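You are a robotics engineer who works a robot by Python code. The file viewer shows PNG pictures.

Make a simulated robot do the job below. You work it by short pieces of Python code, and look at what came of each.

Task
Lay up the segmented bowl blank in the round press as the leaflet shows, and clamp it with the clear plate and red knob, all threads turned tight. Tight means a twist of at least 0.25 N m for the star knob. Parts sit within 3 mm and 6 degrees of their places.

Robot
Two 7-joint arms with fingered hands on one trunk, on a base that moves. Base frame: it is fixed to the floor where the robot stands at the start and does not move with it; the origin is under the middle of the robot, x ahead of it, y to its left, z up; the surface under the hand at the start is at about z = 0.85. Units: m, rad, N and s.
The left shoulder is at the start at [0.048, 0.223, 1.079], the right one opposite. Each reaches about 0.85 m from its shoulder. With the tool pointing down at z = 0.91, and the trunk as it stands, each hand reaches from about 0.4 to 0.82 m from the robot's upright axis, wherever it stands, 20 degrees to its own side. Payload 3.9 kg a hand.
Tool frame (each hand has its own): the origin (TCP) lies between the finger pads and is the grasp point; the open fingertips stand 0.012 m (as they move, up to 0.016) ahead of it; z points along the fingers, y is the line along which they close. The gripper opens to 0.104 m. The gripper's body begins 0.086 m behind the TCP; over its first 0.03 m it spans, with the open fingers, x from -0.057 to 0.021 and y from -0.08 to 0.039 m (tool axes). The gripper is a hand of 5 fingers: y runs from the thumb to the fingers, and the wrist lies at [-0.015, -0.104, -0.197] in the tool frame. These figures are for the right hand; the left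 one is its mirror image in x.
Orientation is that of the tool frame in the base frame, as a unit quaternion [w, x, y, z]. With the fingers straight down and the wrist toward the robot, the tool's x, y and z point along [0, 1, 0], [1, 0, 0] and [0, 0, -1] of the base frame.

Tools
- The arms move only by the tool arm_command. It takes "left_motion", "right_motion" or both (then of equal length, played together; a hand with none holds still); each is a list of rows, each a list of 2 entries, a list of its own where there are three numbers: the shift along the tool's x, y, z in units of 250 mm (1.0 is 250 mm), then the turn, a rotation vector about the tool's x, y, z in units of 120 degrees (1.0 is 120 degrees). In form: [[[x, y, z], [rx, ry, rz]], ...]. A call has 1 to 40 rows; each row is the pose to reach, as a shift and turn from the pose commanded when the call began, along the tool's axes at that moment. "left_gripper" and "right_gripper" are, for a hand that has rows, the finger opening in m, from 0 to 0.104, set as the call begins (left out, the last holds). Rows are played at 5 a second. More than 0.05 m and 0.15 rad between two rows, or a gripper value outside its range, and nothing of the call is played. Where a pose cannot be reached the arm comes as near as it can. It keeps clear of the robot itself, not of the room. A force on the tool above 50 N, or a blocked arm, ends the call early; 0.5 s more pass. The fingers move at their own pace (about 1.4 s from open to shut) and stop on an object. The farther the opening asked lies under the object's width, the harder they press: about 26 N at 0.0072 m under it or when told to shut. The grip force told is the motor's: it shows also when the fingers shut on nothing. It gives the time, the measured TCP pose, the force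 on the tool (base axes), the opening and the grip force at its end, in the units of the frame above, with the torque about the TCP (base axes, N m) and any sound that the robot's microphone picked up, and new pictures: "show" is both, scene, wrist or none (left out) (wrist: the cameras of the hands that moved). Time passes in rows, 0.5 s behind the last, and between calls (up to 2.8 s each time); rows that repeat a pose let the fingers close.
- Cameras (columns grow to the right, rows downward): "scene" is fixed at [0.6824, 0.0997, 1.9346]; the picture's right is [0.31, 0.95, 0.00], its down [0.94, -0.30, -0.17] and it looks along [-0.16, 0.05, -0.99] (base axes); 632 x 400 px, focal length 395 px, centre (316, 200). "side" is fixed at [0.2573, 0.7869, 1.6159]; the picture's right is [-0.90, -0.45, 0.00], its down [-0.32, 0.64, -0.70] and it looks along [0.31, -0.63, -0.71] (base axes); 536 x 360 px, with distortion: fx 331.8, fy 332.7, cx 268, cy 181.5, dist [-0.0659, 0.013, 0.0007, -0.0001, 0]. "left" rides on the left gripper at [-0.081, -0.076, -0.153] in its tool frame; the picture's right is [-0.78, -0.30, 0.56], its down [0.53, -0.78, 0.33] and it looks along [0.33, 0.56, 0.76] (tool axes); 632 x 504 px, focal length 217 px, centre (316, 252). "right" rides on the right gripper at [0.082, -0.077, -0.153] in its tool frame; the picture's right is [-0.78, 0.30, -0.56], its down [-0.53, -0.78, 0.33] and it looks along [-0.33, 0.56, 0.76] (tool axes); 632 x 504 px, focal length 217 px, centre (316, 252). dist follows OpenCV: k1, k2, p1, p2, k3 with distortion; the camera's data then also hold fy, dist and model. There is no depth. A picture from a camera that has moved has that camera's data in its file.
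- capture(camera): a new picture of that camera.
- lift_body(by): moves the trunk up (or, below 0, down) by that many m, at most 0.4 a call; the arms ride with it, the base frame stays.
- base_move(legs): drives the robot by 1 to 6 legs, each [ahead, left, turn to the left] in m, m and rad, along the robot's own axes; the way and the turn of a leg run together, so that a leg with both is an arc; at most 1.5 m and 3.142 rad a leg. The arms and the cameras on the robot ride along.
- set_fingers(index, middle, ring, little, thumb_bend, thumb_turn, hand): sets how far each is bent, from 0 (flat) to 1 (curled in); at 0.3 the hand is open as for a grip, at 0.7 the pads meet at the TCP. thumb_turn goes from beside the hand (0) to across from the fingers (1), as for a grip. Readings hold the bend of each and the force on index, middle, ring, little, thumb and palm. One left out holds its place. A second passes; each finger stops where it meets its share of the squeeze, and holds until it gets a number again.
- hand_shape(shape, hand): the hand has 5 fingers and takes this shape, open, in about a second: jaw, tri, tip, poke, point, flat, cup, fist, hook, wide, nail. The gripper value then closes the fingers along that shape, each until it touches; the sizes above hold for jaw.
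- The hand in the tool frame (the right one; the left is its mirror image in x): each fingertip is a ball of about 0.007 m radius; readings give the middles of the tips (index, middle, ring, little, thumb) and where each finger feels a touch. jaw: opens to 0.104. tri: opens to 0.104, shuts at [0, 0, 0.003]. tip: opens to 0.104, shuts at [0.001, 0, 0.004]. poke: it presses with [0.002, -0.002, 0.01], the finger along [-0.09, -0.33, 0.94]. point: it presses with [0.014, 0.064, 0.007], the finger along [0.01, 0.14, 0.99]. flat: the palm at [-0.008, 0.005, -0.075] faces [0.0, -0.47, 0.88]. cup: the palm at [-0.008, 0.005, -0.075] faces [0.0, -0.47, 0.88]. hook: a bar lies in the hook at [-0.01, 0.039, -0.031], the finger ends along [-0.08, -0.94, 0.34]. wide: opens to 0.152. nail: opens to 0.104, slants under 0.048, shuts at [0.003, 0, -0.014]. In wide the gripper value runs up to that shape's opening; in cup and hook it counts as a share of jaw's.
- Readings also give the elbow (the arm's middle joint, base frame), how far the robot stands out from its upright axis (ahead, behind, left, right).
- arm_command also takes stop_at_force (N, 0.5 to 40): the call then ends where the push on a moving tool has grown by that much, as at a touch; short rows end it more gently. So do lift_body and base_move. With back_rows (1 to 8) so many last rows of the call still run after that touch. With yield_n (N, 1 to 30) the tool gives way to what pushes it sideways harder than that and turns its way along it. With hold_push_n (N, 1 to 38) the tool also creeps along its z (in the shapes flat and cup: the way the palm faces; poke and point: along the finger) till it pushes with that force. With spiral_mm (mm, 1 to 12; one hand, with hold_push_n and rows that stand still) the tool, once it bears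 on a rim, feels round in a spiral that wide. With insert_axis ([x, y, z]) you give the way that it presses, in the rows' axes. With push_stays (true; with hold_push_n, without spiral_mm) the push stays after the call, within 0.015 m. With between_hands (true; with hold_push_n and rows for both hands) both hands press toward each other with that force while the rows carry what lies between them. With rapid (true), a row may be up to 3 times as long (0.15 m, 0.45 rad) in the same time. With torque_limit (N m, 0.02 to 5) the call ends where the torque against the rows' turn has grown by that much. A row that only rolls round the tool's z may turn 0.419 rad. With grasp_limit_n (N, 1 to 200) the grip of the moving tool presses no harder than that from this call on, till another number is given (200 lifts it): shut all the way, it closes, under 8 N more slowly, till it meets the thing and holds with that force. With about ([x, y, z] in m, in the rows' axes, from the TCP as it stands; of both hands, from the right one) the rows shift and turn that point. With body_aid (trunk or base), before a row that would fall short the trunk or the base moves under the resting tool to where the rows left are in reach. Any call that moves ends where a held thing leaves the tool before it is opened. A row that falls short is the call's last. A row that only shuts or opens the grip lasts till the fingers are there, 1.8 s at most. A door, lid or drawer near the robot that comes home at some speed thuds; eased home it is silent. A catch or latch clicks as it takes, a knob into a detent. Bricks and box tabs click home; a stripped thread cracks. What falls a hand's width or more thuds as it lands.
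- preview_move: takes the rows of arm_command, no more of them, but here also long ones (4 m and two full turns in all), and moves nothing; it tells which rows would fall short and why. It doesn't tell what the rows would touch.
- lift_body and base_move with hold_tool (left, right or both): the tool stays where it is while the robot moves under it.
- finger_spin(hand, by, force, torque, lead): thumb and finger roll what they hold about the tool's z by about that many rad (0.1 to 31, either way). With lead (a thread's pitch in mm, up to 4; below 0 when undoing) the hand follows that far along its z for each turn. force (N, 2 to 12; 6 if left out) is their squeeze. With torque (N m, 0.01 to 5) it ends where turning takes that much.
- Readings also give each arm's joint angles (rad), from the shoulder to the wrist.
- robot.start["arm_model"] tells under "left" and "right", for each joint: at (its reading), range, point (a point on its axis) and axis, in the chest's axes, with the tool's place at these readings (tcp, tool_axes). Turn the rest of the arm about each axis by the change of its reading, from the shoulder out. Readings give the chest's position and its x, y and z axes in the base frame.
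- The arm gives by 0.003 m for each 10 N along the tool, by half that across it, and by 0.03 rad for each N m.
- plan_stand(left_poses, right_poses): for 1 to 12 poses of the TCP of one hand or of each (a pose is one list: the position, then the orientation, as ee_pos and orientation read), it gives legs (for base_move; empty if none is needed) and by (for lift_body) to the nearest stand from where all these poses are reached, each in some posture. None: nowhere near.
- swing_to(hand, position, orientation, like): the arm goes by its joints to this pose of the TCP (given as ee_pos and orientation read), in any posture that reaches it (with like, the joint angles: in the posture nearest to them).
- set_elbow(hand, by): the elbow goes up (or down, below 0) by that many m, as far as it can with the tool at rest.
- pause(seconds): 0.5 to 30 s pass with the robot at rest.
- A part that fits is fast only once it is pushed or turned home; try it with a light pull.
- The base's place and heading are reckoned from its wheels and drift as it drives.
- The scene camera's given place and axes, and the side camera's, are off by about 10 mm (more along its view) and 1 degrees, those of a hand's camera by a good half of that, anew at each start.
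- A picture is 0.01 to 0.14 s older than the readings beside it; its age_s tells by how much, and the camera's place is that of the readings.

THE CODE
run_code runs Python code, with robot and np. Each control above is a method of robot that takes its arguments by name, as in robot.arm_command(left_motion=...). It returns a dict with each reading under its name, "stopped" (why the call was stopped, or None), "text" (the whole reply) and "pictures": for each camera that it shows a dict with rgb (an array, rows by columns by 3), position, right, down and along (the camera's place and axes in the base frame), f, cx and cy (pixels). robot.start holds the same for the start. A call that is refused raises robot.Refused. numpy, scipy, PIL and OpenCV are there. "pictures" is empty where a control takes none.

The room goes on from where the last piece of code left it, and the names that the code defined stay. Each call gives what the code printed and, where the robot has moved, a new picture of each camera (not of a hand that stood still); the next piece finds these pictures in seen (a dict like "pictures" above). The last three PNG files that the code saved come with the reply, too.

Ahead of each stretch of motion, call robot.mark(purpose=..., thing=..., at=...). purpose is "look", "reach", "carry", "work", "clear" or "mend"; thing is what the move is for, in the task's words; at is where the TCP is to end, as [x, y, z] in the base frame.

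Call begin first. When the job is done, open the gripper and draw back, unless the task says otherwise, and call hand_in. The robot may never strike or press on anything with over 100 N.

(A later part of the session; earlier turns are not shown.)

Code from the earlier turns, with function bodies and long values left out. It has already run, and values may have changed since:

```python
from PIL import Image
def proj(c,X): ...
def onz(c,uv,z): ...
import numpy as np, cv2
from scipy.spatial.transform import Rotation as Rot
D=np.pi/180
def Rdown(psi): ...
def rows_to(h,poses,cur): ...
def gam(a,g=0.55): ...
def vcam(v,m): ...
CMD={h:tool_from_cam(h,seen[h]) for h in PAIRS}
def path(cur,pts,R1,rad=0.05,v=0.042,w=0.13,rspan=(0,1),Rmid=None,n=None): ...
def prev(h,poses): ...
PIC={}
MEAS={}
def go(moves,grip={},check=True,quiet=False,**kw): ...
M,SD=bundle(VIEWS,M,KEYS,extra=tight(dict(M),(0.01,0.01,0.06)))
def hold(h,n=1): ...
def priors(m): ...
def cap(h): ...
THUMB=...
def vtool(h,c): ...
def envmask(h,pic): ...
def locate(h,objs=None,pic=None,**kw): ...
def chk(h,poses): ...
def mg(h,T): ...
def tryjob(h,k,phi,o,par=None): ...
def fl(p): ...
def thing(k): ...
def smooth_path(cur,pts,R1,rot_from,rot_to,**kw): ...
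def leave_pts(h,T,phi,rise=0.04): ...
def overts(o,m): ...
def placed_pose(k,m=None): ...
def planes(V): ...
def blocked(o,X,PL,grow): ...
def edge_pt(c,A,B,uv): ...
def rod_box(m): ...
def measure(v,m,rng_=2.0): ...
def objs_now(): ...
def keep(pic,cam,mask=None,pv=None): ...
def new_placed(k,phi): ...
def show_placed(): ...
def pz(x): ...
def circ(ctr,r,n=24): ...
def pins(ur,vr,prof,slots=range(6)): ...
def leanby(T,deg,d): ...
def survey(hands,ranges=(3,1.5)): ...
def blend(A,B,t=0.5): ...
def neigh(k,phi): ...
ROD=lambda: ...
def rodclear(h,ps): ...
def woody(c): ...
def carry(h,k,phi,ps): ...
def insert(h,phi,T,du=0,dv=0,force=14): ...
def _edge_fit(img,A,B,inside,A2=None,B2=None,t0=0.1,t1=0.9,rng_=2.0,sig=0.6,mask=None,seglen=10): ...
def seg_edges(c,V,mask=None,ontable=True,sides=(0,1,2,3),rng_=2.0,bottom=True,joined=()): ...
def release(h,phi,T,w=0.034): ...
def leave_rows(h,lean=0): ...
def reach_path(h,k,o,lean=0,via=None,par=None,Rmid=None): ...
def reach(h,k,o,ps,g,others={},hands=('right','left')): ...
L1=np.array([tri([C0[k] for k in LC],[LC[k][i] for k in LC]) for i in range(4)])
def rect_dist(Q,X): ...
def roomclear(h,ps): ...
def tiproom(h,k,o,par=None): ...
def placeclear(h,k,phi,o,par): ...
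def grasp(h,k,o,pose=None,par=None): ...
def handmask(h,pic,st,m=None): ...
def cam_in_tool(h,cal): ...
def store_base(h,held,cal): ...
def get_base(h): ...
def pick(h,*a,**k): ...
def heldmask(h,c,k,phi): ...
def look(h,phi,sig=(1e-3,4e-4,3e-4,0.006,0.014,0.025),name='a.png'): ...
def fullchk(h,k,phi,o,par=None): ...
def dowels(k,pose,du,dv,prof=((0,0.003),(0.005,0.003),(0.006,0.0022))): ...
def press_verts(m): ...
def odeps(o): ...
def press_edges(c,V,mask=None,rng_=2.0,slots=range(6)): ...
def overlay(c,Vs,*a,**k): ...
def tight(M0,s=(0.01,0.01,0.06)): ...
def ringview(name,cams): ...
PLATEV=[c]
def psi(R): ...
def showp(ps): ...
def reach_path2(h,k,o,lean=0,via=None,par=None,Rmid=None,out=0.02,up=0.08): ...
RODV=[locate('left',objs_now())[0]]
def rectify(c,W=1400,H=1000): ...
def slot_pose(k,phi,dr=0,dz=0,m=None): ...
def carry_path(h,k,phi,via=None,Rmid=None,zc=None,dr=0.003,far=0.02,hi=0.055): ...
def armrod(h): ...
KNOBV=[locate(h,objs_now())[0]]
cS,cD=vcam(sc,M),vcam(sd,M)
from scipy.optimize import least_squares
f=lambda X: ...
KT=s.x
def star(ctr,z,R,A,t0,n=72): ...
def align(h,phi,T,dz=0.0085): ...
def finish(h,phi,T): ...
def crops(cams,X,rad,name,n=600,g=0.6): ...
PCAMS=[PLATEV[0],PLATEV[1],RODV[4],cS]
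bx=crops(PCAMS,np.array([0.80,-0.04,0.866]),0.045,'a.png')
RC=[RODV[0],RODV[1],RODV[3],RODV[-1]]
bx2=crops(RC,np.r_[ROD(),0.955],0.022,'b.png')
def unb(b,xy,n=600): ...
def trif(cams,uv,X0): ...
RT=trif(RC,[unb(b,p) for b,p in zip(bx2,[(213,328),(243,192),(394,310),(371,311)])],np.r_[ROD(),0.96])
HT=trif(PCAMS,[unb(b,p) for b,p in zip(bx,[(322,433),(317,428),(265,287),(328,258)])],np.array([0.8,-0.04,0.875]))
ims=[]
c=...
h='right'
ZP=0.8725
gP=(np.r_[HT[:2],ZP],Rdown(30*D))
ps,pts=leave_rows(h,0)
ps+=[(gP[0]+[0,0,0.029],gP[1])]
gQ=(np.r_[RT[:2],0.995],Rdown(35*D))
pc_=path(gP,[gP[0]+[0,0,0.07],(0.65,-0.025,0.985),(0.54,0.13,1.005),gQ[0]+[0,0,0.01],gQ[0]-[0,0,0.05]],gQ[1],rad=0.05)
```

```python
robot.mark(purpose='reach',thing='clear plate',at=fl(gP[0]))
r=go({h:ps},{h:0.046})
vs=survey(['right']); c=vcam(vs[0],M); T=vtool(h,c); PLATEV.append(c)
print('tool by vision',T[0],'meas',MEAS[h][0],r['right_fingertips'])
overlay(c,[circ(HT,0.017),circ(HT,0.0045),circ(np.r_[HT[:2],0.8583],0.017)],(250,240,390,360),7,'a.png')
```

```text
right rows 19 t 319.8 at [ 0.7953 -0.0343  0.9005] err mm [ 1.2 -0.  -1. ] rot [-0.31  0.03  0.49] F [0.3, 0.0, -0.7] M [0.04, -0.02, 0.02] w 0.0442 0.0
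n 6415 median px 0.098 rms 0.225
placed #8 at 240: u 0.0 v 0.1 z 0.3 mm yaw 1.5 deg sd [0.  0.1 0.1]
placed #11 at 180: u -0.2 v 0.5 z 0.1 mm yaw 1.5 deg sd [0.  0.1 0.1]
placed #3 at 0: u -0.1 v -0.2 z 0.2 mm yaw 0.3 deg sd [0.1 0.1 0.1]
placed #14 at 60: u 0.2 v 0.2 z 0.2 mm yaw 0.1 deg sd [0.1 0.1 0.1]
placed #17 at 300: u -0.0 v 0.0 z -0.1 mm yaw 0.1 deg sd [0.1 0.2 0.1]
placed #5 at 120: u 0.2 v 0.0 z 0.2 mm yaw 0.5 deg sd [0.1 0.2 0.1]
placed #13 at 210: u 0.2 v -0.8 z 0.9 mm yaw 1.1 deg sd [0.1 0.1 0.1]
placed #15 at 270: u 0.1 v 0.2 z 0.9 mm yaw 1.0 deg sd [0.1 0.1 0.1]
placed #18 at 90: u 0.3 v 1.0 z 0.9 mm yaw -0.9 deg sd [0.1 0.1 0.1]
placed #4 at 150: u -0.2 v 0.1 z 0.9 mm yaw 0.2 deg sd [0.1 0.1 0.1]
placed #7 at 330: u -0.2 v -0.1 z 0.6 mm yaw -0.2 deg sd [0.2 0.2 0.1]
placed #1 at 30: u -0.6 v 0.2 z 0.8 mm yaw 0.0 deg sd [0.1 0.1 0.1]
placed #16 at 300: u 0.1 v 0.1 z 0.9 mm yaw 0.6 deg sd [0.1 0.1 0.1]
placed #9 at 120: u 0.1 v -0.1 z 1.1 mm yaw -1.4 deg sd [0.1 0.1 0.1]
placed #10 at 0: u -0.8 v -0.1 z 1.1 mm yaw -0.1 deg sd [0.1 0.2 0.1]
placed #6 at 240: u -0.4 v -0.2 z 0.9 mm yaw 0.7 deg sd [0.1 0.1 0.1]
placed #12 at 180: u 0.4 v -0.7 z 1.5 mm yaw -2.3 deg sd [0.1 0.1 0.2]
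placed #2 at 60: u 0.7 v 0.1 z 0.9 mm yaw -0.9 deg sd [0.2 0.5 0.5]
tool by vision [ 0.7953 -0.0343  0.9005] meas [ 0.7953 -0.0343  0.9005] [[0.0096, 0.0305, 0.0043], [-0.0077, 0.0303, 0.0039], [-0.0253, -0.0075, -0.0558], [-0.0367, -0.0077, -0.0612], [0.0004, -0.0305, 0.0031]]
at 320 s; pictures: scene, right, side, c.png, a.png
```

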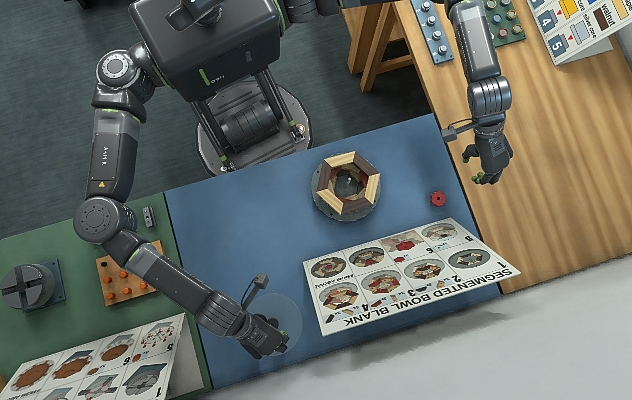

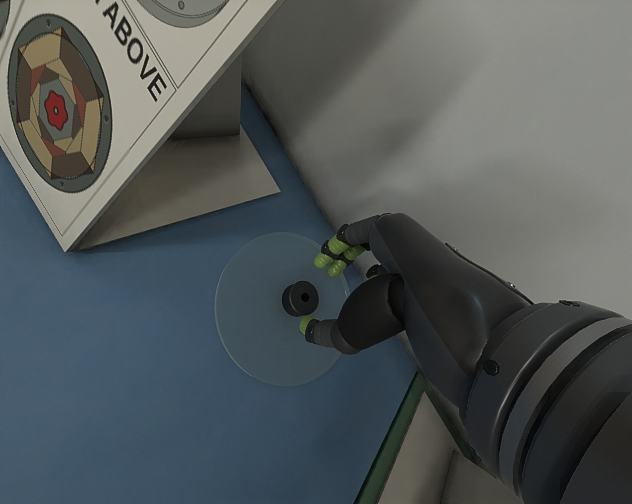

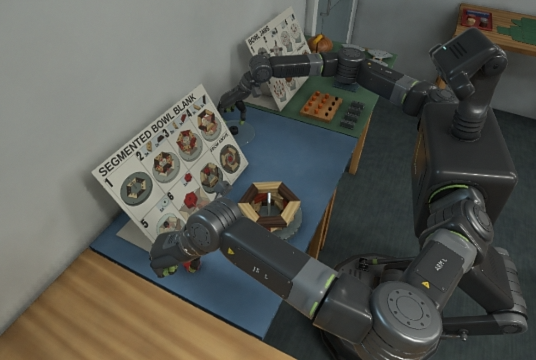

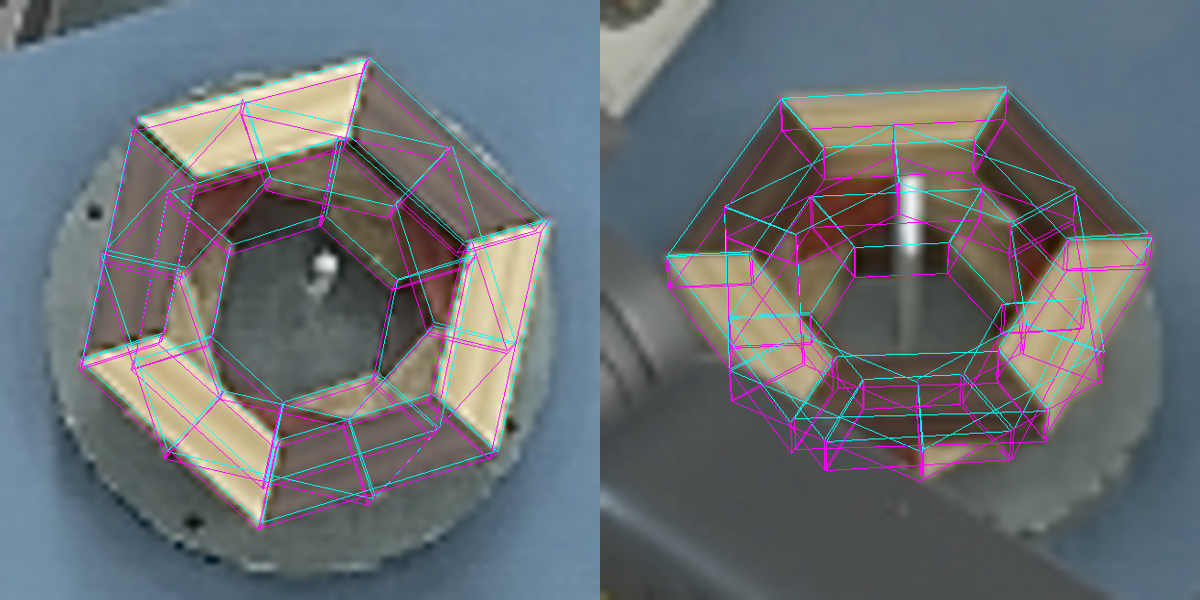

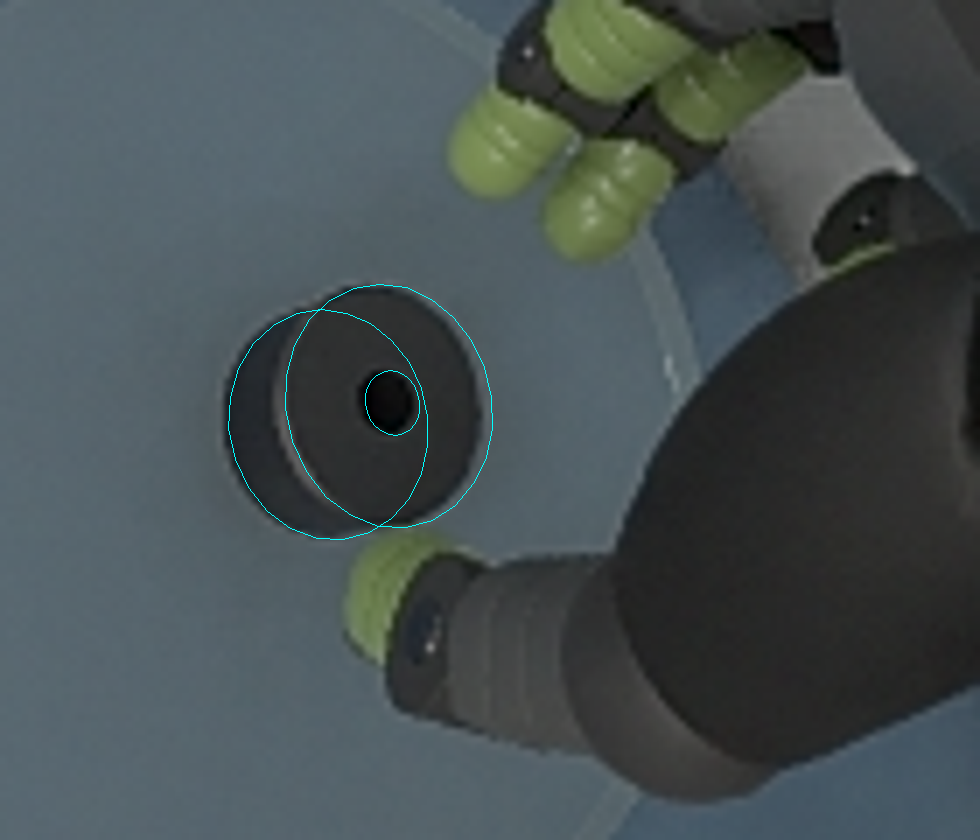

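```python
from scipy.ndimage import map_coordinates, gaussian_filter
def edge_meas(c,X,X2,rng,minc=2.0,mask=None,sign=None):
    """X points on an edge, X2 points a bit outward; gives measured pixels, normals, ok"""
    U=proj(c,X); Tn=proj(c,X2)-U; Tn/=np.linalg.norm(Tn,axis=1)[:,None]; N=np.c_[Tn[:,1],-Tn[:,0]]
    s=np.arange(-rng-1,rng+1.01,0.25); im=c['rgb'].astype(float); prof=0
    for a in (-1,0,1):
        Q=U[:,None]+s[None,:,None]*N[:,None]+a*0.7*Tn[:,None]-0.5
        prof=prof+np.stack([map_coordinates(im[...,k],[Q[...,1],Q[...,0]],order=1,mode='nearest') for k in range(3)],-1)/3
    G=np.linalg.norm(prof[:,4:]-prof[:,:-4],axis=-1); ss=s[2:-2]; G=gaussian_filter(G,(0,1.0))
    i=G[:,2:-2].argmax(1)+2; j=np.arange(len(U)); a,b,d=G[j,i-1],G[j,i],G[j,i+1]
    off=ss[i]+0.25*np.clip(0.5*(a-d)/np.minimum(a-2*b+d,-1e-9),-1,1)
    ok=(b>minc)&(i>2)&(i<G.shape[1]-3)&(U[:,0]>3)&(U[:,1]>3)&(U[:,0]<im.shape[1]-3)&(U[:,1]<im.shape[0]-3)
    if mask is not None:
        ui=np.clip(U.astype(int),0,[im.shape[1]-1,im.shape[0]-1]); ok&=~mask[ui[:,1],ui[:,0]]
    return U+off[:,None]*N,N,ok
def handmask(c,h,extra=[]):
    im=c['rgb'].astype(int); m=np.zeros(im.shape[:2],np.uint8)
    for P_ in extra: cv2.fillPoly(m,[np.array(P_,np.int32)],1)
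    return m>0
def plate_pts(c,p,R,geo):
    """silhouette points in the plate's frame, with tangents"""
    cam=R.T@(c['position']-p); out=[]
    for nm,r_,z,side,n in [('hole',geo['rh'],geo['H'],0,20),('hubtop',geo['rb'],geo['H']-0.001,-1,48),('hubbase',geo['rb'],geo['t'],1,48),('rimtop',geo['R'],geo['t'],-1,90),('rimbot',geo['R'],0,1,90)]:
        t=np.linspace(0,2*np.pi,n,endpoint=False); d=np.c_[np.cos(t),np.sin(t)]
        facing=(d*(cam[:2]-r_*d)).sum(1)/np.linalg.norm(cam[:2]-r_*d,axis=1)
        k=np.ones(n,bool) if side==0 else facing*side>0.15
        out.append((nm,t[k]))
    return out
def plate_xyz(nm,t,geo):
    r_,z=dict(hole=(geo['rh'],geo['H']),hubtop=(geo['rb'],geo['H']-0.001),hubbase=(geo['rb'],geo['t']),rimtop=(geo['R'],geo['t']),rimbot=(geo['R'],0))[nm]
    return np.c_[r_*np.cos(t),r_*np.sin(t),np.full(len(t),z)]
GEO=dict(rh=0.0045,rb=0.017,H=0.026,t=0.008,R=0.08)
def fit_plate(c,p0,R0,sig,mask,ranges=(2.5,1.5,1.0),name='a.png',parts=None,s=4):
    x=np.zeros(5); pose=lambda x:(p0+x[:3],Rot.from_rotvec([x[3],x[4],0]).as_matrix()@R0)
    for rng in ranges:
        p,R=pose(x); E=[]
        for nm,t in plate_pts(c,p,R,GEO):
            if parts and nm not in parts: continue
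            U,N,ok=edge_meas(c,plate_xyz(nm,t,GEO)@R.T+p,plate_xyz(nm,t+0.02,GEO)@R.T+p,rng,mask=mask); E.append((nm,t[ok],U[ok],N[ok]))
        def f(x):
            p,R=pose(x); return np.concatenate([((proj(c,plate_xyz(nm,t,GEO)@R.T+p)-U)*N).sum(1)/0.25 for nm,t,U,N in E]+[x/np.array(sig)])
        so=least_squares(f,x,loss='soft_l1',x_scale=np.array(sig)); x=so.x
    p,R=pose(x); i=0
    for nm,t,U,N in E:
        r_=so.fun[i:i+len(t)]*0.25; i+=len(t); print(' ',nm,len(t),'mean %.2f sd %.2f'%(r_.mean(),r_.std()) if len(t) else '',end=';')
    print('\nplate d mm',(x[:3]*1e3).round(2),'tilt',(x[3:]/D).round(2))
    tt=np.linspace(0,2*np.pi,73); overlay(c,[plate_xyz(nm,tt,GEO)@R.T+p for nm in ('hole','hubtop','hubbase','rimtop','rimbot')],None,s,name,np.vstack([e[2] for e in E]))
    return p,R
print(THUMB)
HM=[[(312,250),(330,232),(380,208),(632,208),(632,504),(460,504),(400,360),(335,358),(296,336),(296,316),(310,312),(338,314),(345,290),(325,282),(312,270)]]
p,R=fit_plate(c,np.r_[HT[:2],0.8503],np.eye(3),[3e-3,3e-3,1e-3,0.005,0.005],handmask(c,h,HM))
print(p)
```

```text
[(303, 306), (308, 302), (320, 302), (325, 307), (339, 308), (343, 300), (348, 291), (357, 281), (375, 271), (632, 271), (632, 504), (470, 504), (455, 400), (405, 335), (345, 349), (303, 322)]
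  hole 20 mean 0.07 sd 0.12;  hubtop 22 mean 0.36 sd 0.12;  hubbase 19 mean 0.26 sd 0.09;  rimtop 32 mean -0.19 sd 0.13;  rimbot 20 mean 0.09 sd 0.13;
plate d mm [ 2.63 -0.28 -6.54] tilt [0.14 0.33]
[ 0.7967 -0.0345  0.8438]
at 320 s; pictures: a.png
```

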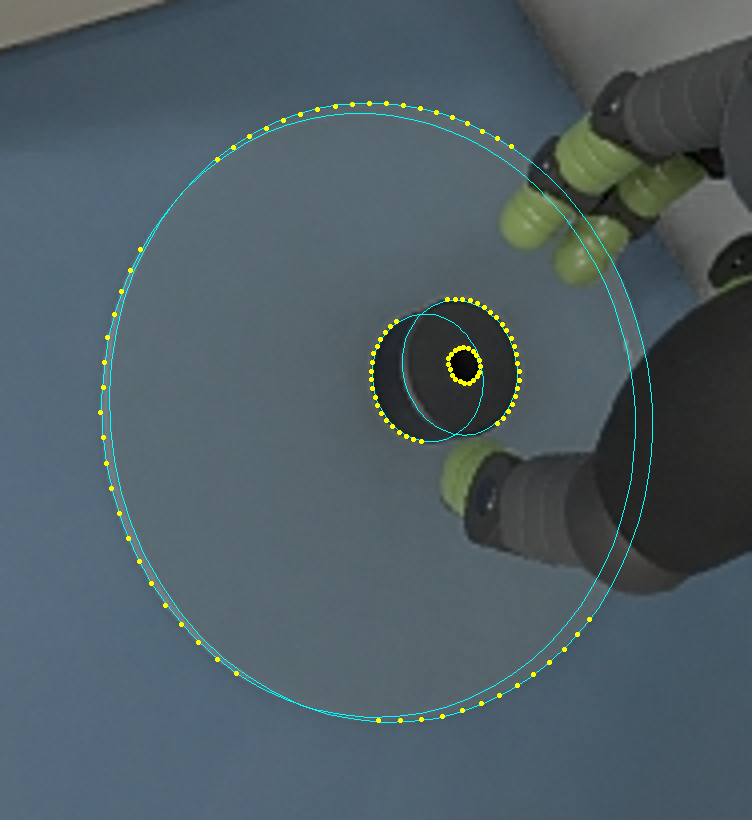

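```python
GEO.update(R=0.078,rb=0.017,rh=0.0044)
for cc,mk in ((PLATEV[0],handmask(c,h,[[(296,300),(632,200),(632,504),(340,504)]])),(RODV[5],None),(c,handmask(c,h,HM))):
    p,R=fit_plate(cc,np.r_[0.7935,-0.034,0.8503],np.eye(3),[3e-3,3e-3,1e-3,0.005,0.005],mk); print(p)
PP=p
```

```text
hole 20 mean 0.18 sd 0.25;  hubtop 20 mean 0.06 sd 0.09;  hubbase 17 mean 0.06 sd 0.12;  rimtop 45 mean -0.01 sd 0.16;  rimbot 0 ;
plate d mm [-0.45  0.41 -1.81] tilt [-0.12 -0.06]
[ 0.793  -0.0336  0.8485]
  hole 20 mean -0.05 sd 0.13;  hubtop 10 mean 0.06 sd 0.22;  hubbase 21 mean -0.03 sd 0.10;  rimtop 19 mean 0.04 sd 0.21;  rimbot 33 mean 0.04 sd 0.23;
plate d mm [ 0.5  -0.18  0.29] tilt [-0.21  0.2 ]
[ 0.794  -0.0342  0.8506]
  hole 20 mean 0.05 sd 0.08;  hubtop 21 mean -0.07 sd 0.11;  hubbase 19 mean -0.19 sd 0.08;  rimtop 33 mean -0.06 sd 0.12;  rimbot 20 mean 0.13 sd 0.15;
plate d mm [ 0.53  0.28 -1.71] tilt [0.08 0.06]
[ 0.794  -0.0337  0.8486]
at 320 s; pictures: a.png
```

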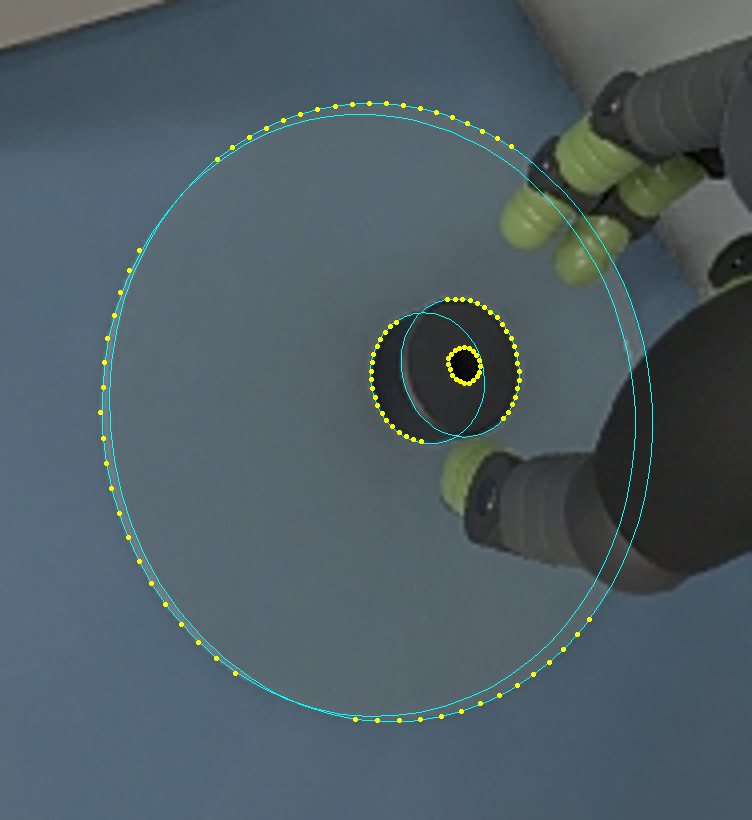

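```python
CMD[h]=blend(CMD[h],T,0.7)
R1=Rdown(30*D); tgt=PP+[0,0,0.0228]-R1[:,1]*0.0006
ps=path(CMD[h],[tgt+[0,0,0.018],tgt],R1,v=0.008,rad=0.008,rspan=(0,0.4))
r=go({h:ps},stop_at_force=3); print(r['stopped'],r['right_finger forces'])
assert not r['stopped']
r=go({h:hold(h,2)},{h:0.0},grasp_limit_n=20,quiet=True); print('w',r[h+'_grip_width'],r[h+'_finger forces'],r.get(h+'_touch'),'F',r[h+'_mean force'],r[h+'_gripper_force'])
def camnow(h):
    pic=cap(h); PIC[h]=pic; m=dict(M); m['tmp']=np.zeros(6)
    return vcam(dict(pic=pic,cam=h,key='tmp',ep='ep1'),m)
c=camnow(h); T=vtool(h,c)
HM2=[[(308,262),(330,232),(380,208),(632,208),(632,504),(460,504),(400,360),(335,354),(300,326),(300,304),(310,300),(338,306),(345,292),(330,284),(310,276)]]
p,R=fit_plate(c,T[0]+[0,0,-0.0228],np.eye(3),[3e-3,3e-3,2e-3,0.01,0.01],handmask(c,h,HM2),s=5)
PH=(T[1].T@(p-T[0]),T[1].T@R); print(p,T[0],PH[0]*1e3)
```

```text
right rows 6 t 321.7 at [ 0.7933 -0.0328  0.8716] err mm [-0.2  1.2  0.2] rot [ 0.17 -0.16 -0.06] F [-1.3, 0.0, 0.5] M [0.0, -0.01, 0.03] w 0.0442 0.1
None [0.0, 0.0, 0.0, 0.0, 0.0, 0.0]
  >> left_mean force: [0.11, 0.09, 0.4]
  >> right_mean force: [0.23, -0.05, 0.08]
w 0.0246 [6.5, 8.7, 0.0, 0.0, 14.4, 0.0] [[0.006, 0.0158, 0.0039], [-0.0064, 0.0133, 0.0042], None, None, [0.0011, -0.0165, 0.0024]] F [0.23, -0.05, 0.08] 13.5
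  hole 20 mean 0.06 sd 0.11;  hubtop 7 mean -0.12 sd 0.11;  hubbase 12 mean -0.09 sd 0.11;  rimtop 31 mean -0.03 sd 0.13;  rimbot 20 mean 0.06 sd 0.13;
plate d mm [-0.09  0.05  1.1 ] tilt [0.28 0.2 ]
[ 0.7932 -0.0324  0.8499] [ 0.7933 -0.0324  0.8716] [ 0.0658 -0.1608 21.7025]
at 323 s; pictures: scene, right, side, a.png
```

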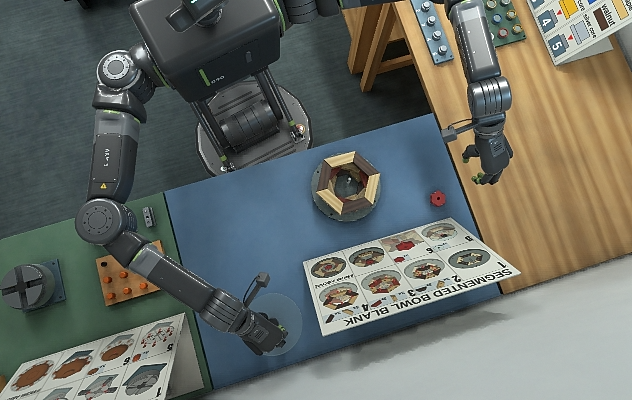

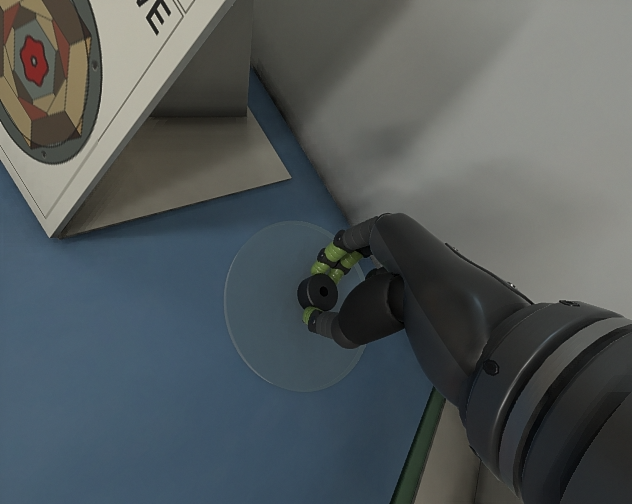

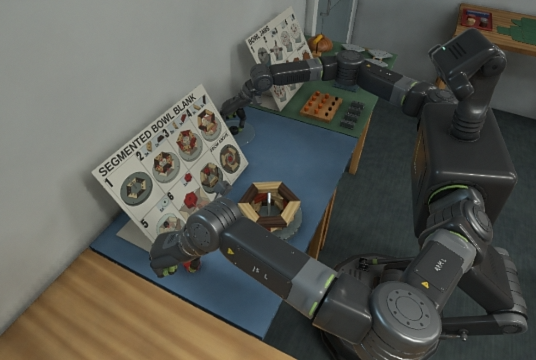

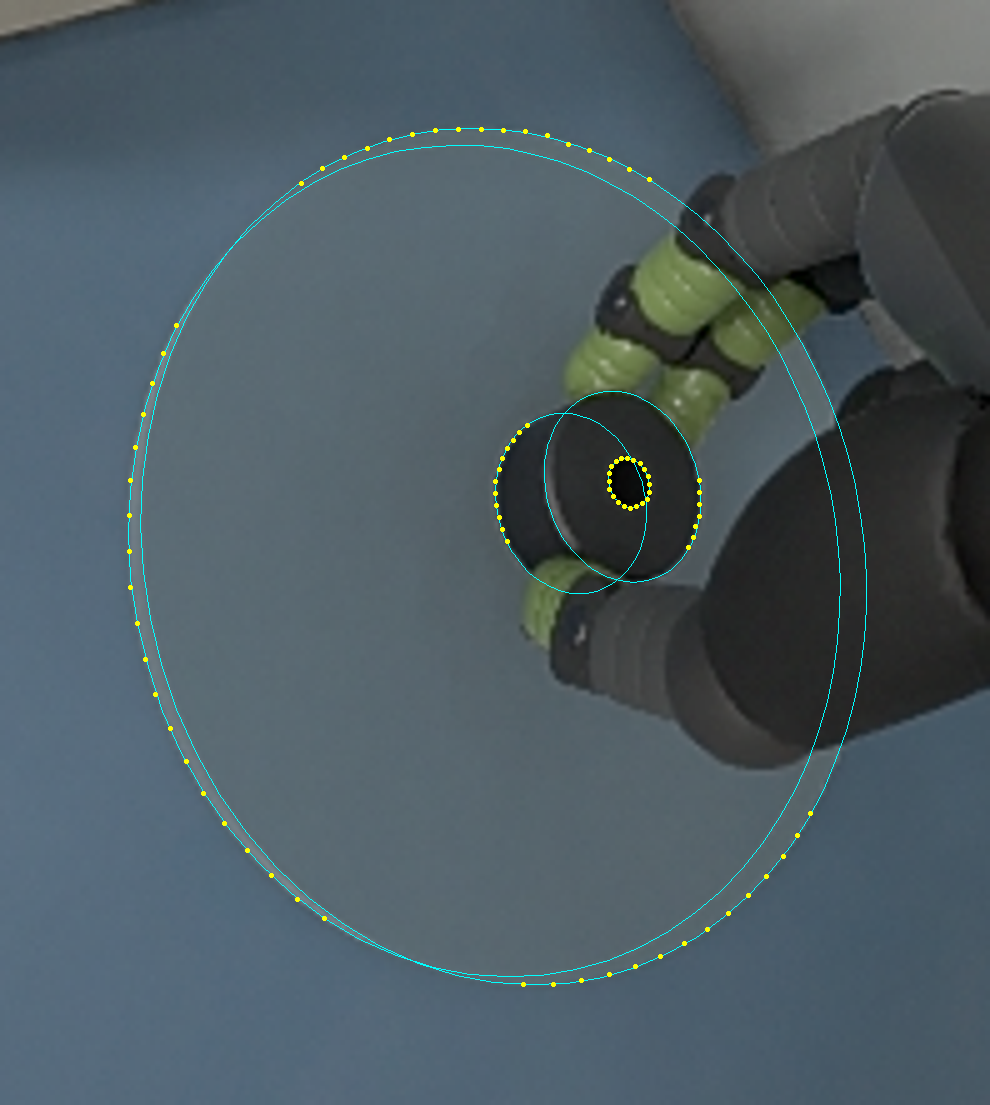

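```python
def plate_tool(z,xy=None,psi_=35):
    # tool pose that puts the plate's bottom centre at xy,z with the plate level
    Rt=Rdown(psi_*D); n=Rt@PH[1][:,2]; ax=np.cross(n,[0,0,1]); Rt=Rot.from_rotvec(ax).as_matrix()@Rt
    return np.r_[RT[:2] if xy is None else xy,z]-Rt@PH[0],Rt
pA,RA=plate_tool(RT[2]+0.007); c0=CMD[h]
ps=[(c0[0]+[0,0,0.003],c0[1])]
ps+=smooth_path(ps[0],[c0[0]+[0,0,0.065],(0.65,-0.03,0.985),(0.535,0.14,1.012),pA+[0,0,0.018],pA+[0,0,0.004]],RA,0.05,0.05,rad=0.04,v=0.036)+[(pA+[0,0,0.001],RA),(pA,RA)]
tt=np.linspace(0,2*np.pi,73); rim=np.vstack([plate_xyz(n,tt,GEO) for n in ('rimtop','rimbot')])
print([int(1e3*rect_dist(L1,(rim@PH[1].T+PH[0])@R.T+p).min()) for p,R in ps]); print([(int(1e3*np.linalg.norm(p[:2]-RT[:2])),int(1e3*(p[2]-0.0217-RT[2]))) for p,R in ps]); print(roomclear(h,ps),prev(h,ps))
```

```text
[89, 85, 76, 58, 44, 41, 48, 52, 51, 56, 69, 87, 105, 118, 125, 131, 134, 129, 128, 127]
[(411, -109), (411, -100), (410, -73), (398, -44), (375, -30), (354, -18), (334, -7), (307, 2), (272, 7), (237, 12), (203, 17), (168, 21), (133, 25), (98, 27), (62, 26), (26, 25), (0, 19), (0, 11), (0, 8), (0, 7)]
[ 74. 117.  63.] every row is in reach
at 323 s; pictures: scene, side
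```

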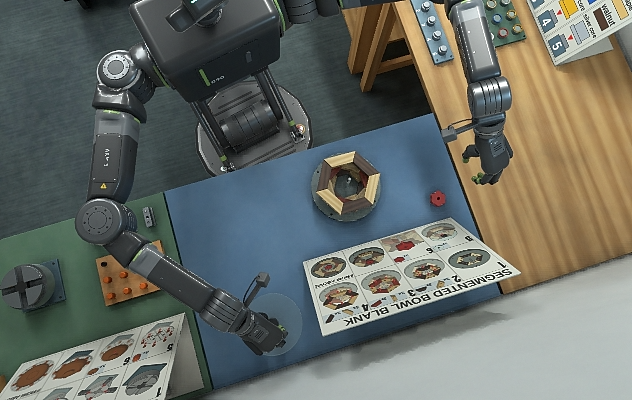

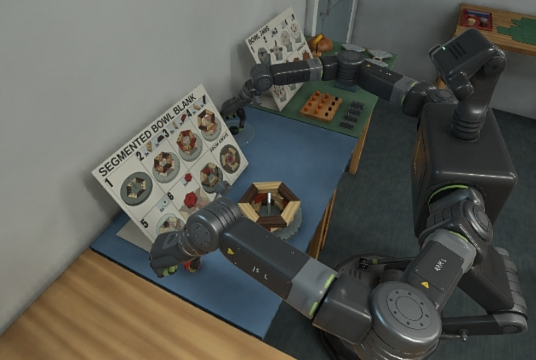

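```python
robot.mark(purpose='carry',thing='clear plate',at=fl(plate_tool(0.922)[0]))
r=go({h:ps}); print(r[h+'_finger forces'],r[h+'_grip_width'])
def look_plate(name='a.png'):
    global PH
    c,v=locate(h,objs_now()); T=vtool(h,c)
    p,R=fit_plate(c,T[0]+T[1]@PH[0],T[1]@PH[1],[1e-3,1e-3,1e-3,0.03,0.03],handmask(c,h,HM2),s=5,name=name,ranges=(2,1.2,1.0))
    PH=(T[1].T@(p-T[0]),T[1].T@R); print('plate bottom vs rod top mm',((p-RT)*1e3).round(2),'normal',(R[:,2]/D)[:2].round(2),'in tool',(PH[0]*1e3).round(2))
    return c,T,p,R
c,T,p,R=look_plate()
overlay(c,[circ(RT,0.003),circ(RT-[0,0,0.001],0.004),circ(RT-[0,0,0.04],0.004),circ(p,0.0044)]+[overts('p%d'%k,M) for k in (16,9,10,6,12,2)],(225,220,385,380),6,'b.png')
```

```text
right rows 20 t 328.1 at [0.5073 0.2611 0.9921] err mm [0.9 0.8 1.2] rot [ 0.02  0.12 -0.08] F [-0.3, 0.3, -2.3] M [0.02, 0.03, -0.02] w 0.0225 20.0
[8.7, 11.2, 0.0, 0.0, 19.1, 0.1] 0.0225
Traceback (most recent call last):
  File "code138", line 5, in look_plate
    c,v=locate(h,objs_now()); T=vtool(h,c)
        ~~~~~~^^^^^^^^^^^^^^
  File "code33", line 8, in locate
    v=dict(pic=pic,cam=h,key='tmp',ep='ep1',objs=objs or ONTABLE+['press'],mask=envmask(h,pic),**kw); m=dict(M); m['tmp']=np.zeros(6)
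                                                                                ~~~~~~~^^^^^^^
  File "code32", line 18, in envmask
    mk=handmask(h,pic,ST)|polymask(h,THUMB)|polymask(h,FING)
       ~~~~~~~~^^^^^^^^^^
  File "code134", line 17, in handmask
    im=c['rgb'].astype(int); m=np.zeros(im.shape[:2],np.uint8)
       ~^^^^^^^
TypeError: string indices must be integers, not 'str'
at 328 s; pictures: scene, right, side
```

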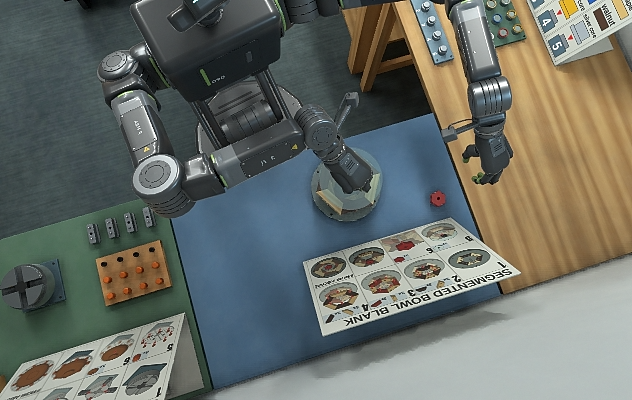

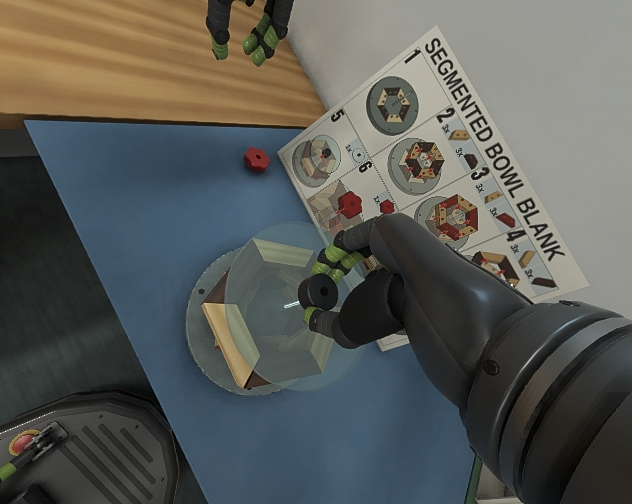

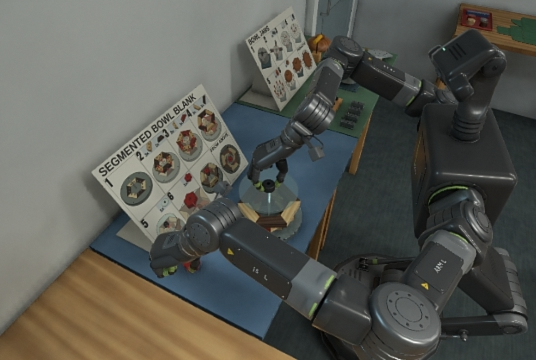

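```python
import linecache,ast
pmask=handmask
found=[]
for fn,ent in list(linecache.cache.items()):
    if fn.startswith('code') and len(ent)>2:
        src=''.join(ent[2])
        if 'def handmask(h' in src:
            for nd in ast.parse(src).body:
                if isinstance(nd,ast.FunctionDef) and nd.name=='handmask' and nd.args.args[0].arg=='h': found.append((int(fn[4:]),ast.get_source_segment(src,nd)))
found.sort(); print([f[0] for f in found]); print(found[-1][1]); exec(found[-1][1],globals())
def look_plate(name='a.png'):
    global PH
    c,v=locate(h,objs_now()); T=vtool(h,c)
    p,R=fit_plate(c,T[0]+T[1]@PH[0],T[1]@PH[1],[1e-3,1e-3,1e-3,0.03,0.03],pmask(c,h,HM2),s=5,name=name,ranges=(2,1.2,1.0))
    PH=(T[1].T@(p-T[0]),T[1].T@R); print('plate bottom vs rod top mm',((p-RT)*1e3).round(2),'normal',(R[:,2]/D)[:2].round(2),'in tool',(PH[0]*1e3).round(2))
    return c,T,p,R
c,T,p,R=look_plate()
overlay(c,[circ(RT,0.003),circ(RT-[0,0,0.001],0.004),circ(RT-[0,0,0.04],0.004),circ(p,0.0044)]+[overts('p%d'%k,M) for k in (16,9,10,6,12,2)],(195,220,365,400),6,'b.png')
```

```text
[23, 67]
cam fit n 17 press 2 med px 0.07 corr [-0.4 -0.4  0.6  0.5 -2.5  0.2] sd [0.52 0.49 0.5 ]
  hole 20 mean -0.06 sd 0.18;  hubtop 7 mean -0.09 sd 0.13;  hubbase 12 mean -0.21 sd 0.10;  rimtop 26 mean -0.11 sd 0.30;  rimbot 19 mean 0.12 sd 0.09;
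plate d mm [ 0.43 -0.13 -0.29] tilt [0.08 0.55]
plate bottom vs rod top mm [1.28 1.62 7.12] normal [ 0.78 -0.18] in tool [-0.28  0.12 21.99]
at 328 s; pictures: a.png, b.png
```

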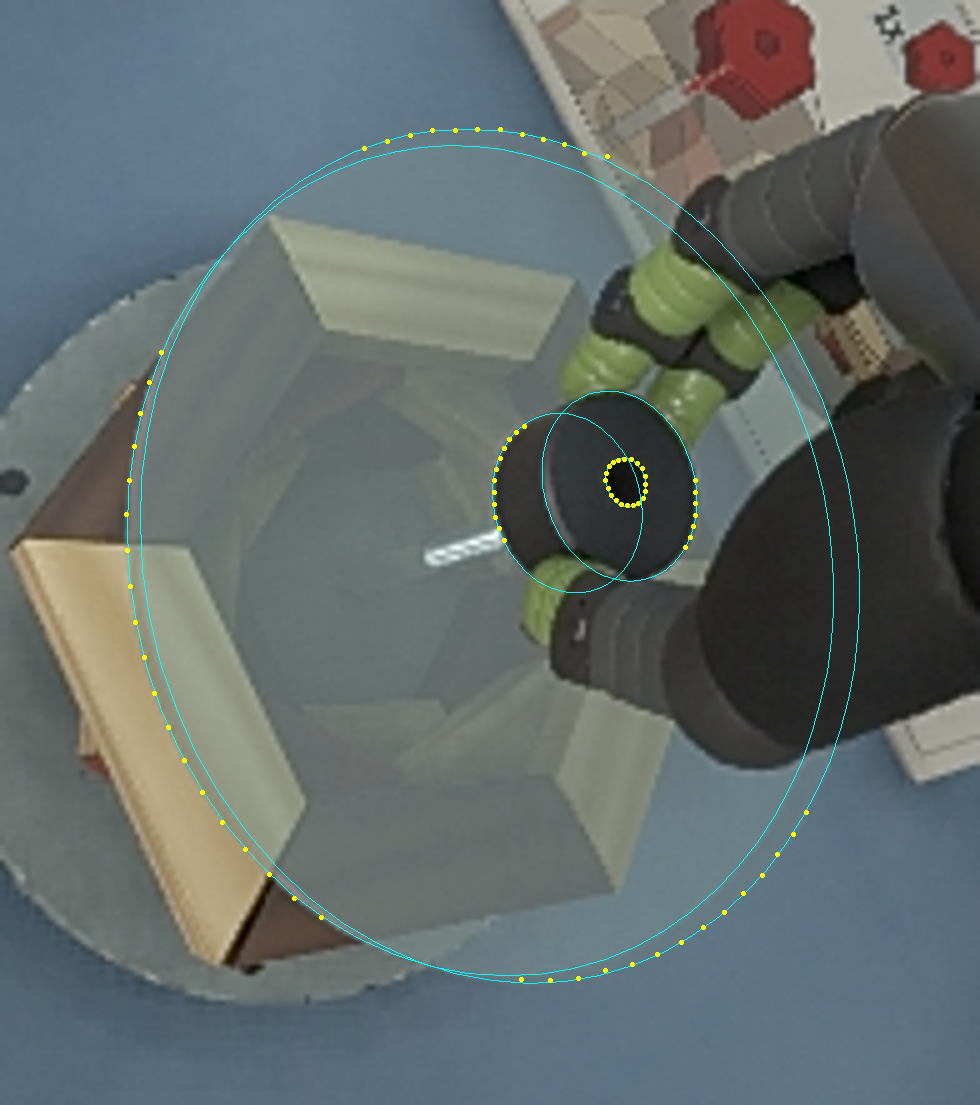

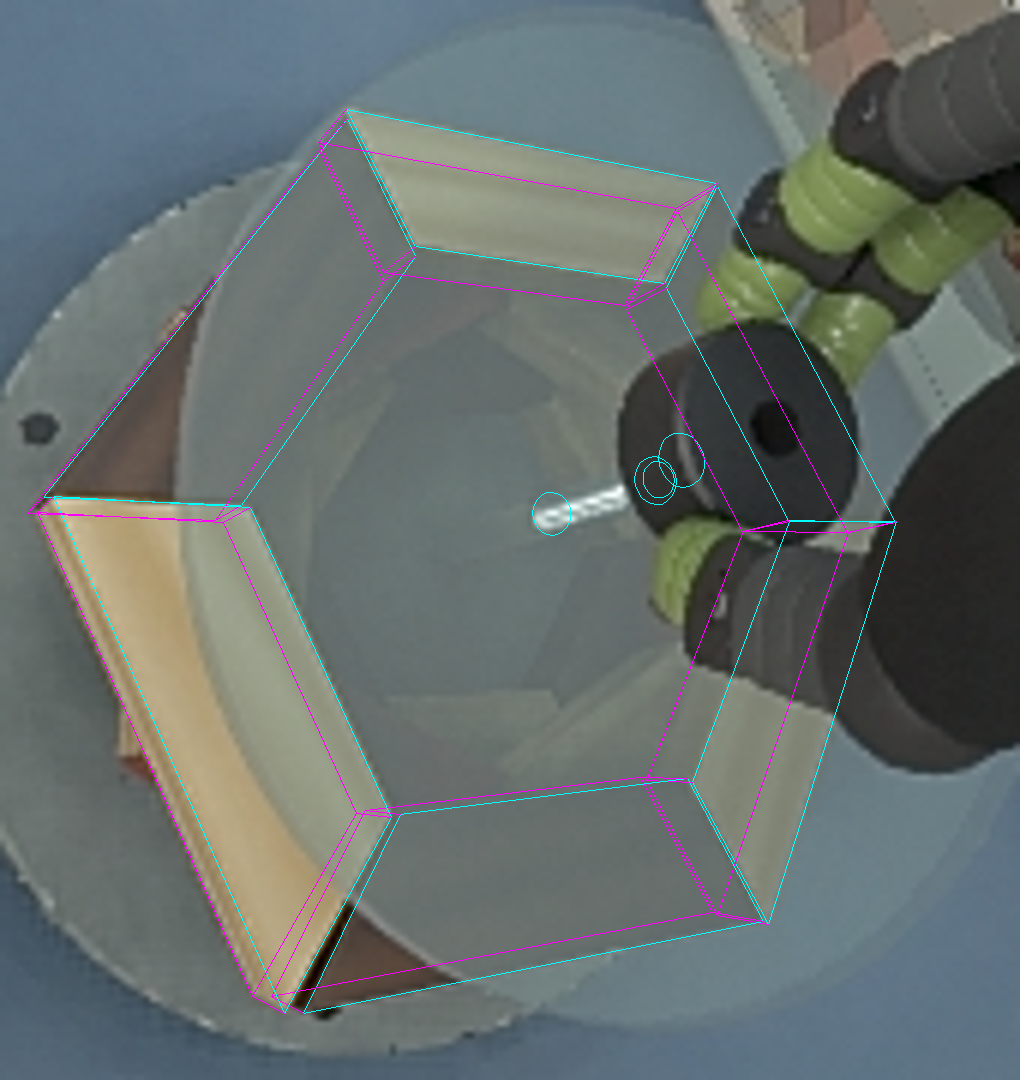

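```python
CMD[h]=blend(CMD[h],T,0.85)
pA,RA=plate_tool(RT[2]+0.004)
zs=[0.004,0.0015,-0.001,-0.0035,-0.007,-0.012,-0.017,-0.022,-0.027,-0.032,-0.036,-0.039,-0.041,-0.0422]
ps=[plate_tool(RT[2]+z) for z in zs]
r=go({h:ps},stop_at_force=6); print(r['stopped'],r[h+'_finger forces'])
c,T,p,R=look_plate()
```

```text
right rows 14 t 331.0 at [0.5057 0.2603 0.9441] err mm [-0.  -0.2  2.2] rot [-0.1  -0.08 -0.07] F [-0.5, -0.8, 0.7] M [-0.01, -0.03, -0.01] w 0.0223 19.5
None [8.7, 11.2, 0.0, 0.0, 19.7, 0.2]
cam fit n 28 press 2 med px 0.10 corr [ 0.2 -0.1  0.5 -0.3 -2.3 -0.8] sd [0.37 0.39 0.2 ]
  hole 13 mean -0.12 sd 0.48;  hubtop 8 mean -0.08 sd 0.20;  hubbase 12 mean -0.13 sd 0.12;  rimtop 27 mean -0.01 sd 0.27;  rimbot 18 mean 0.09 sd 0.26;
plate d mm [-0.12 -0.14  0.16] tilt [0.55 0.1 ]
plate bottom vs rod top mm [  0.03  -0.02 -40.33] normal [ 0.13 -0.46] in tool [-0.33 -0.06 21.83]
at 331 s; pictures: scene, right, side, a.png
```

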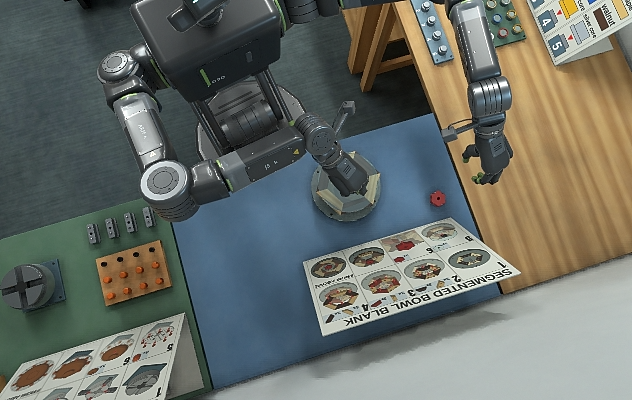

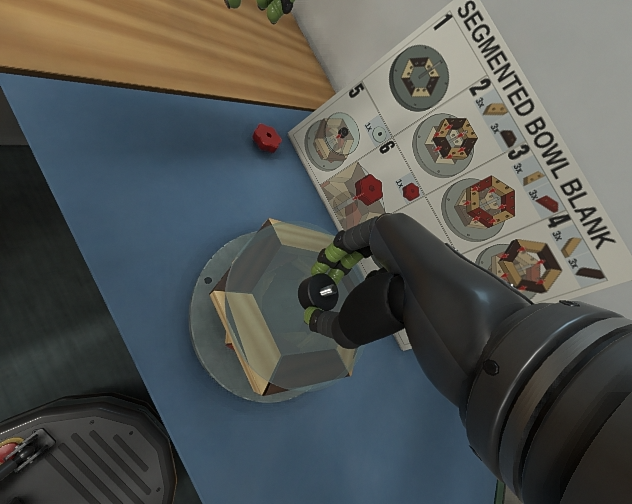

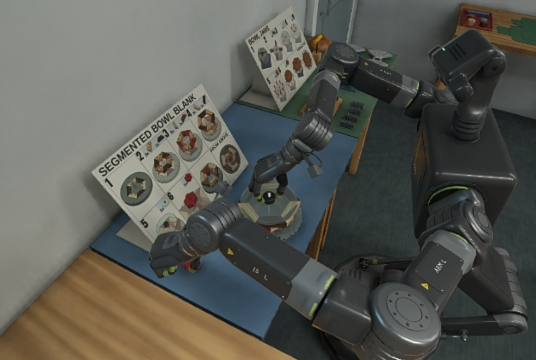

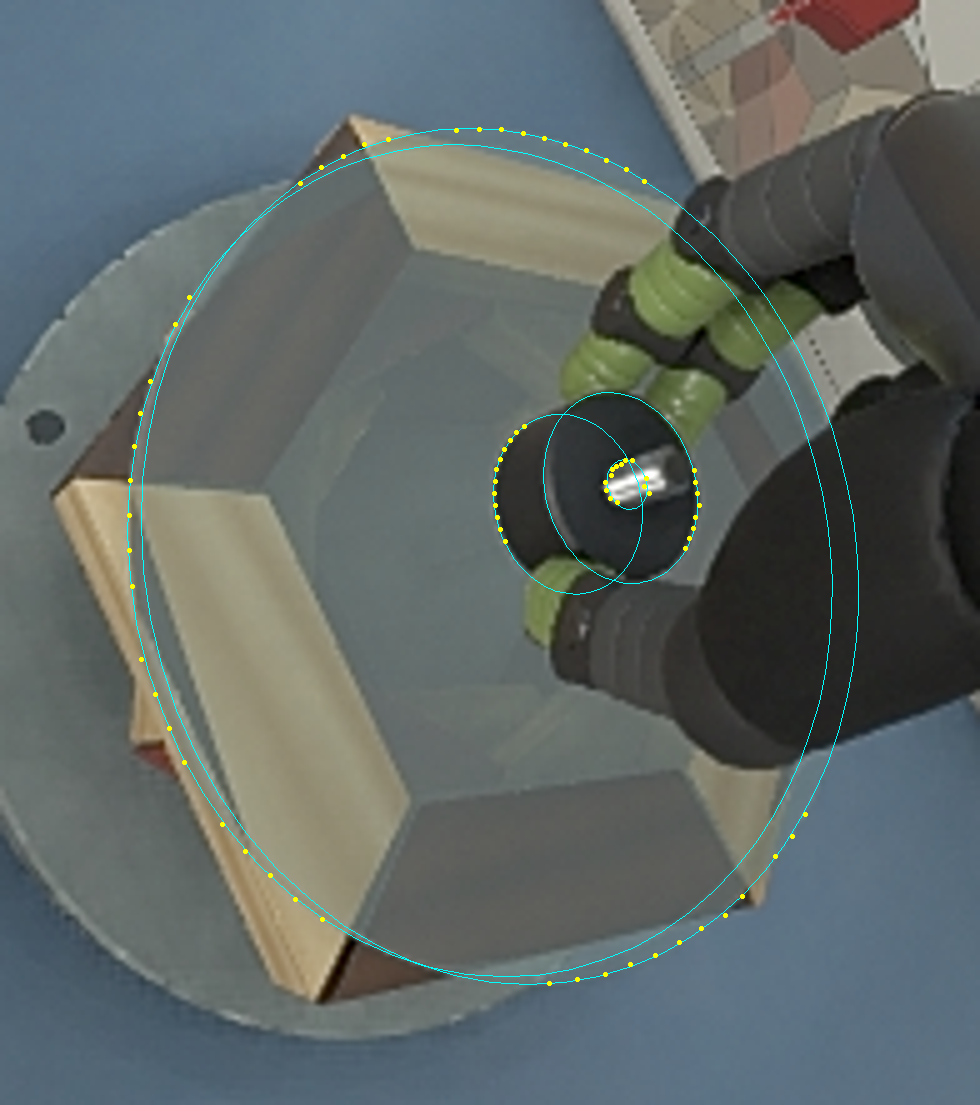

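```python
robot.mark(purpose='clear',thing='clear plate',at=fl(T[0]+[0,0,0.06]))
c0=CMD[h]
r=go({h:[c0,(c0[0]+[0,0,0.0015],c0[1])]},{h:0.046},quiet=True); print('open',r[h+'_grip_width'],r[h+'_finger forces'],r[h+'_ft_force'])
cK=locate(h,objs_now())[0]; KNOBV.append(cK)
# knob model from all views
def star_xyz(t,z,geo,t0):
    r_=geo['R']+geo['A']*np.cos(6*(t-t0)); return np.c_[r_*np.cos(t),r_*np.sin(t),np.full(len(t),z)]
KG=dict(R=0.0205,A=0.0015,H=0.0205,z0=0.0075)
tt=np.linspace(0,2*np.pi,121); KP=np.r_[KT[:2],0.8503]
ims=[]
for c in [KNOBV[0],KNOBV[1],RODV[0],cK]:
    Vs=[star_xyz(tt,KG['H'],KG,40*D)+KP,star_xyz(tt,KG['z0'],KG,40*D)+KP,circ(KP+[0,0,KG['H']],0.004),circ(KP,0.012)]
    U=proj(c,np.vstack(Vs)); cx,cy=(U.min(0)+U.max(0))/2; r_=int((U.max(0)-U.min(0)).max()/2)+5
    ims.append(np.array(overlay(c,Vs,(int(cx)-r_,int(cy)-r_,int(cx)+r_,int(cy)+r_),max(1,int(np.ceil(600/(2*r_)))),None,g=0.6).resize((600,600),Image.BICUBIC)))
Image.fromarray(np.vstack([np.hstack(ims[:2]),np.hstack(ims[2:])])).save('a.png')
```

```text
open 0.0464 [0.0, 0.0, 0.1, 0.1, 0.0, 0.0] [-0.1, -0.4, 0.8]
cam fit n 28 press 2 med px 0.10 corr [ 0.1 -0.7  0.4 -1.3 -1.  -0.1] sd [0.37 0.39 0.2 ]
at 333 s; pictures: scene, right, side, a.png
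```

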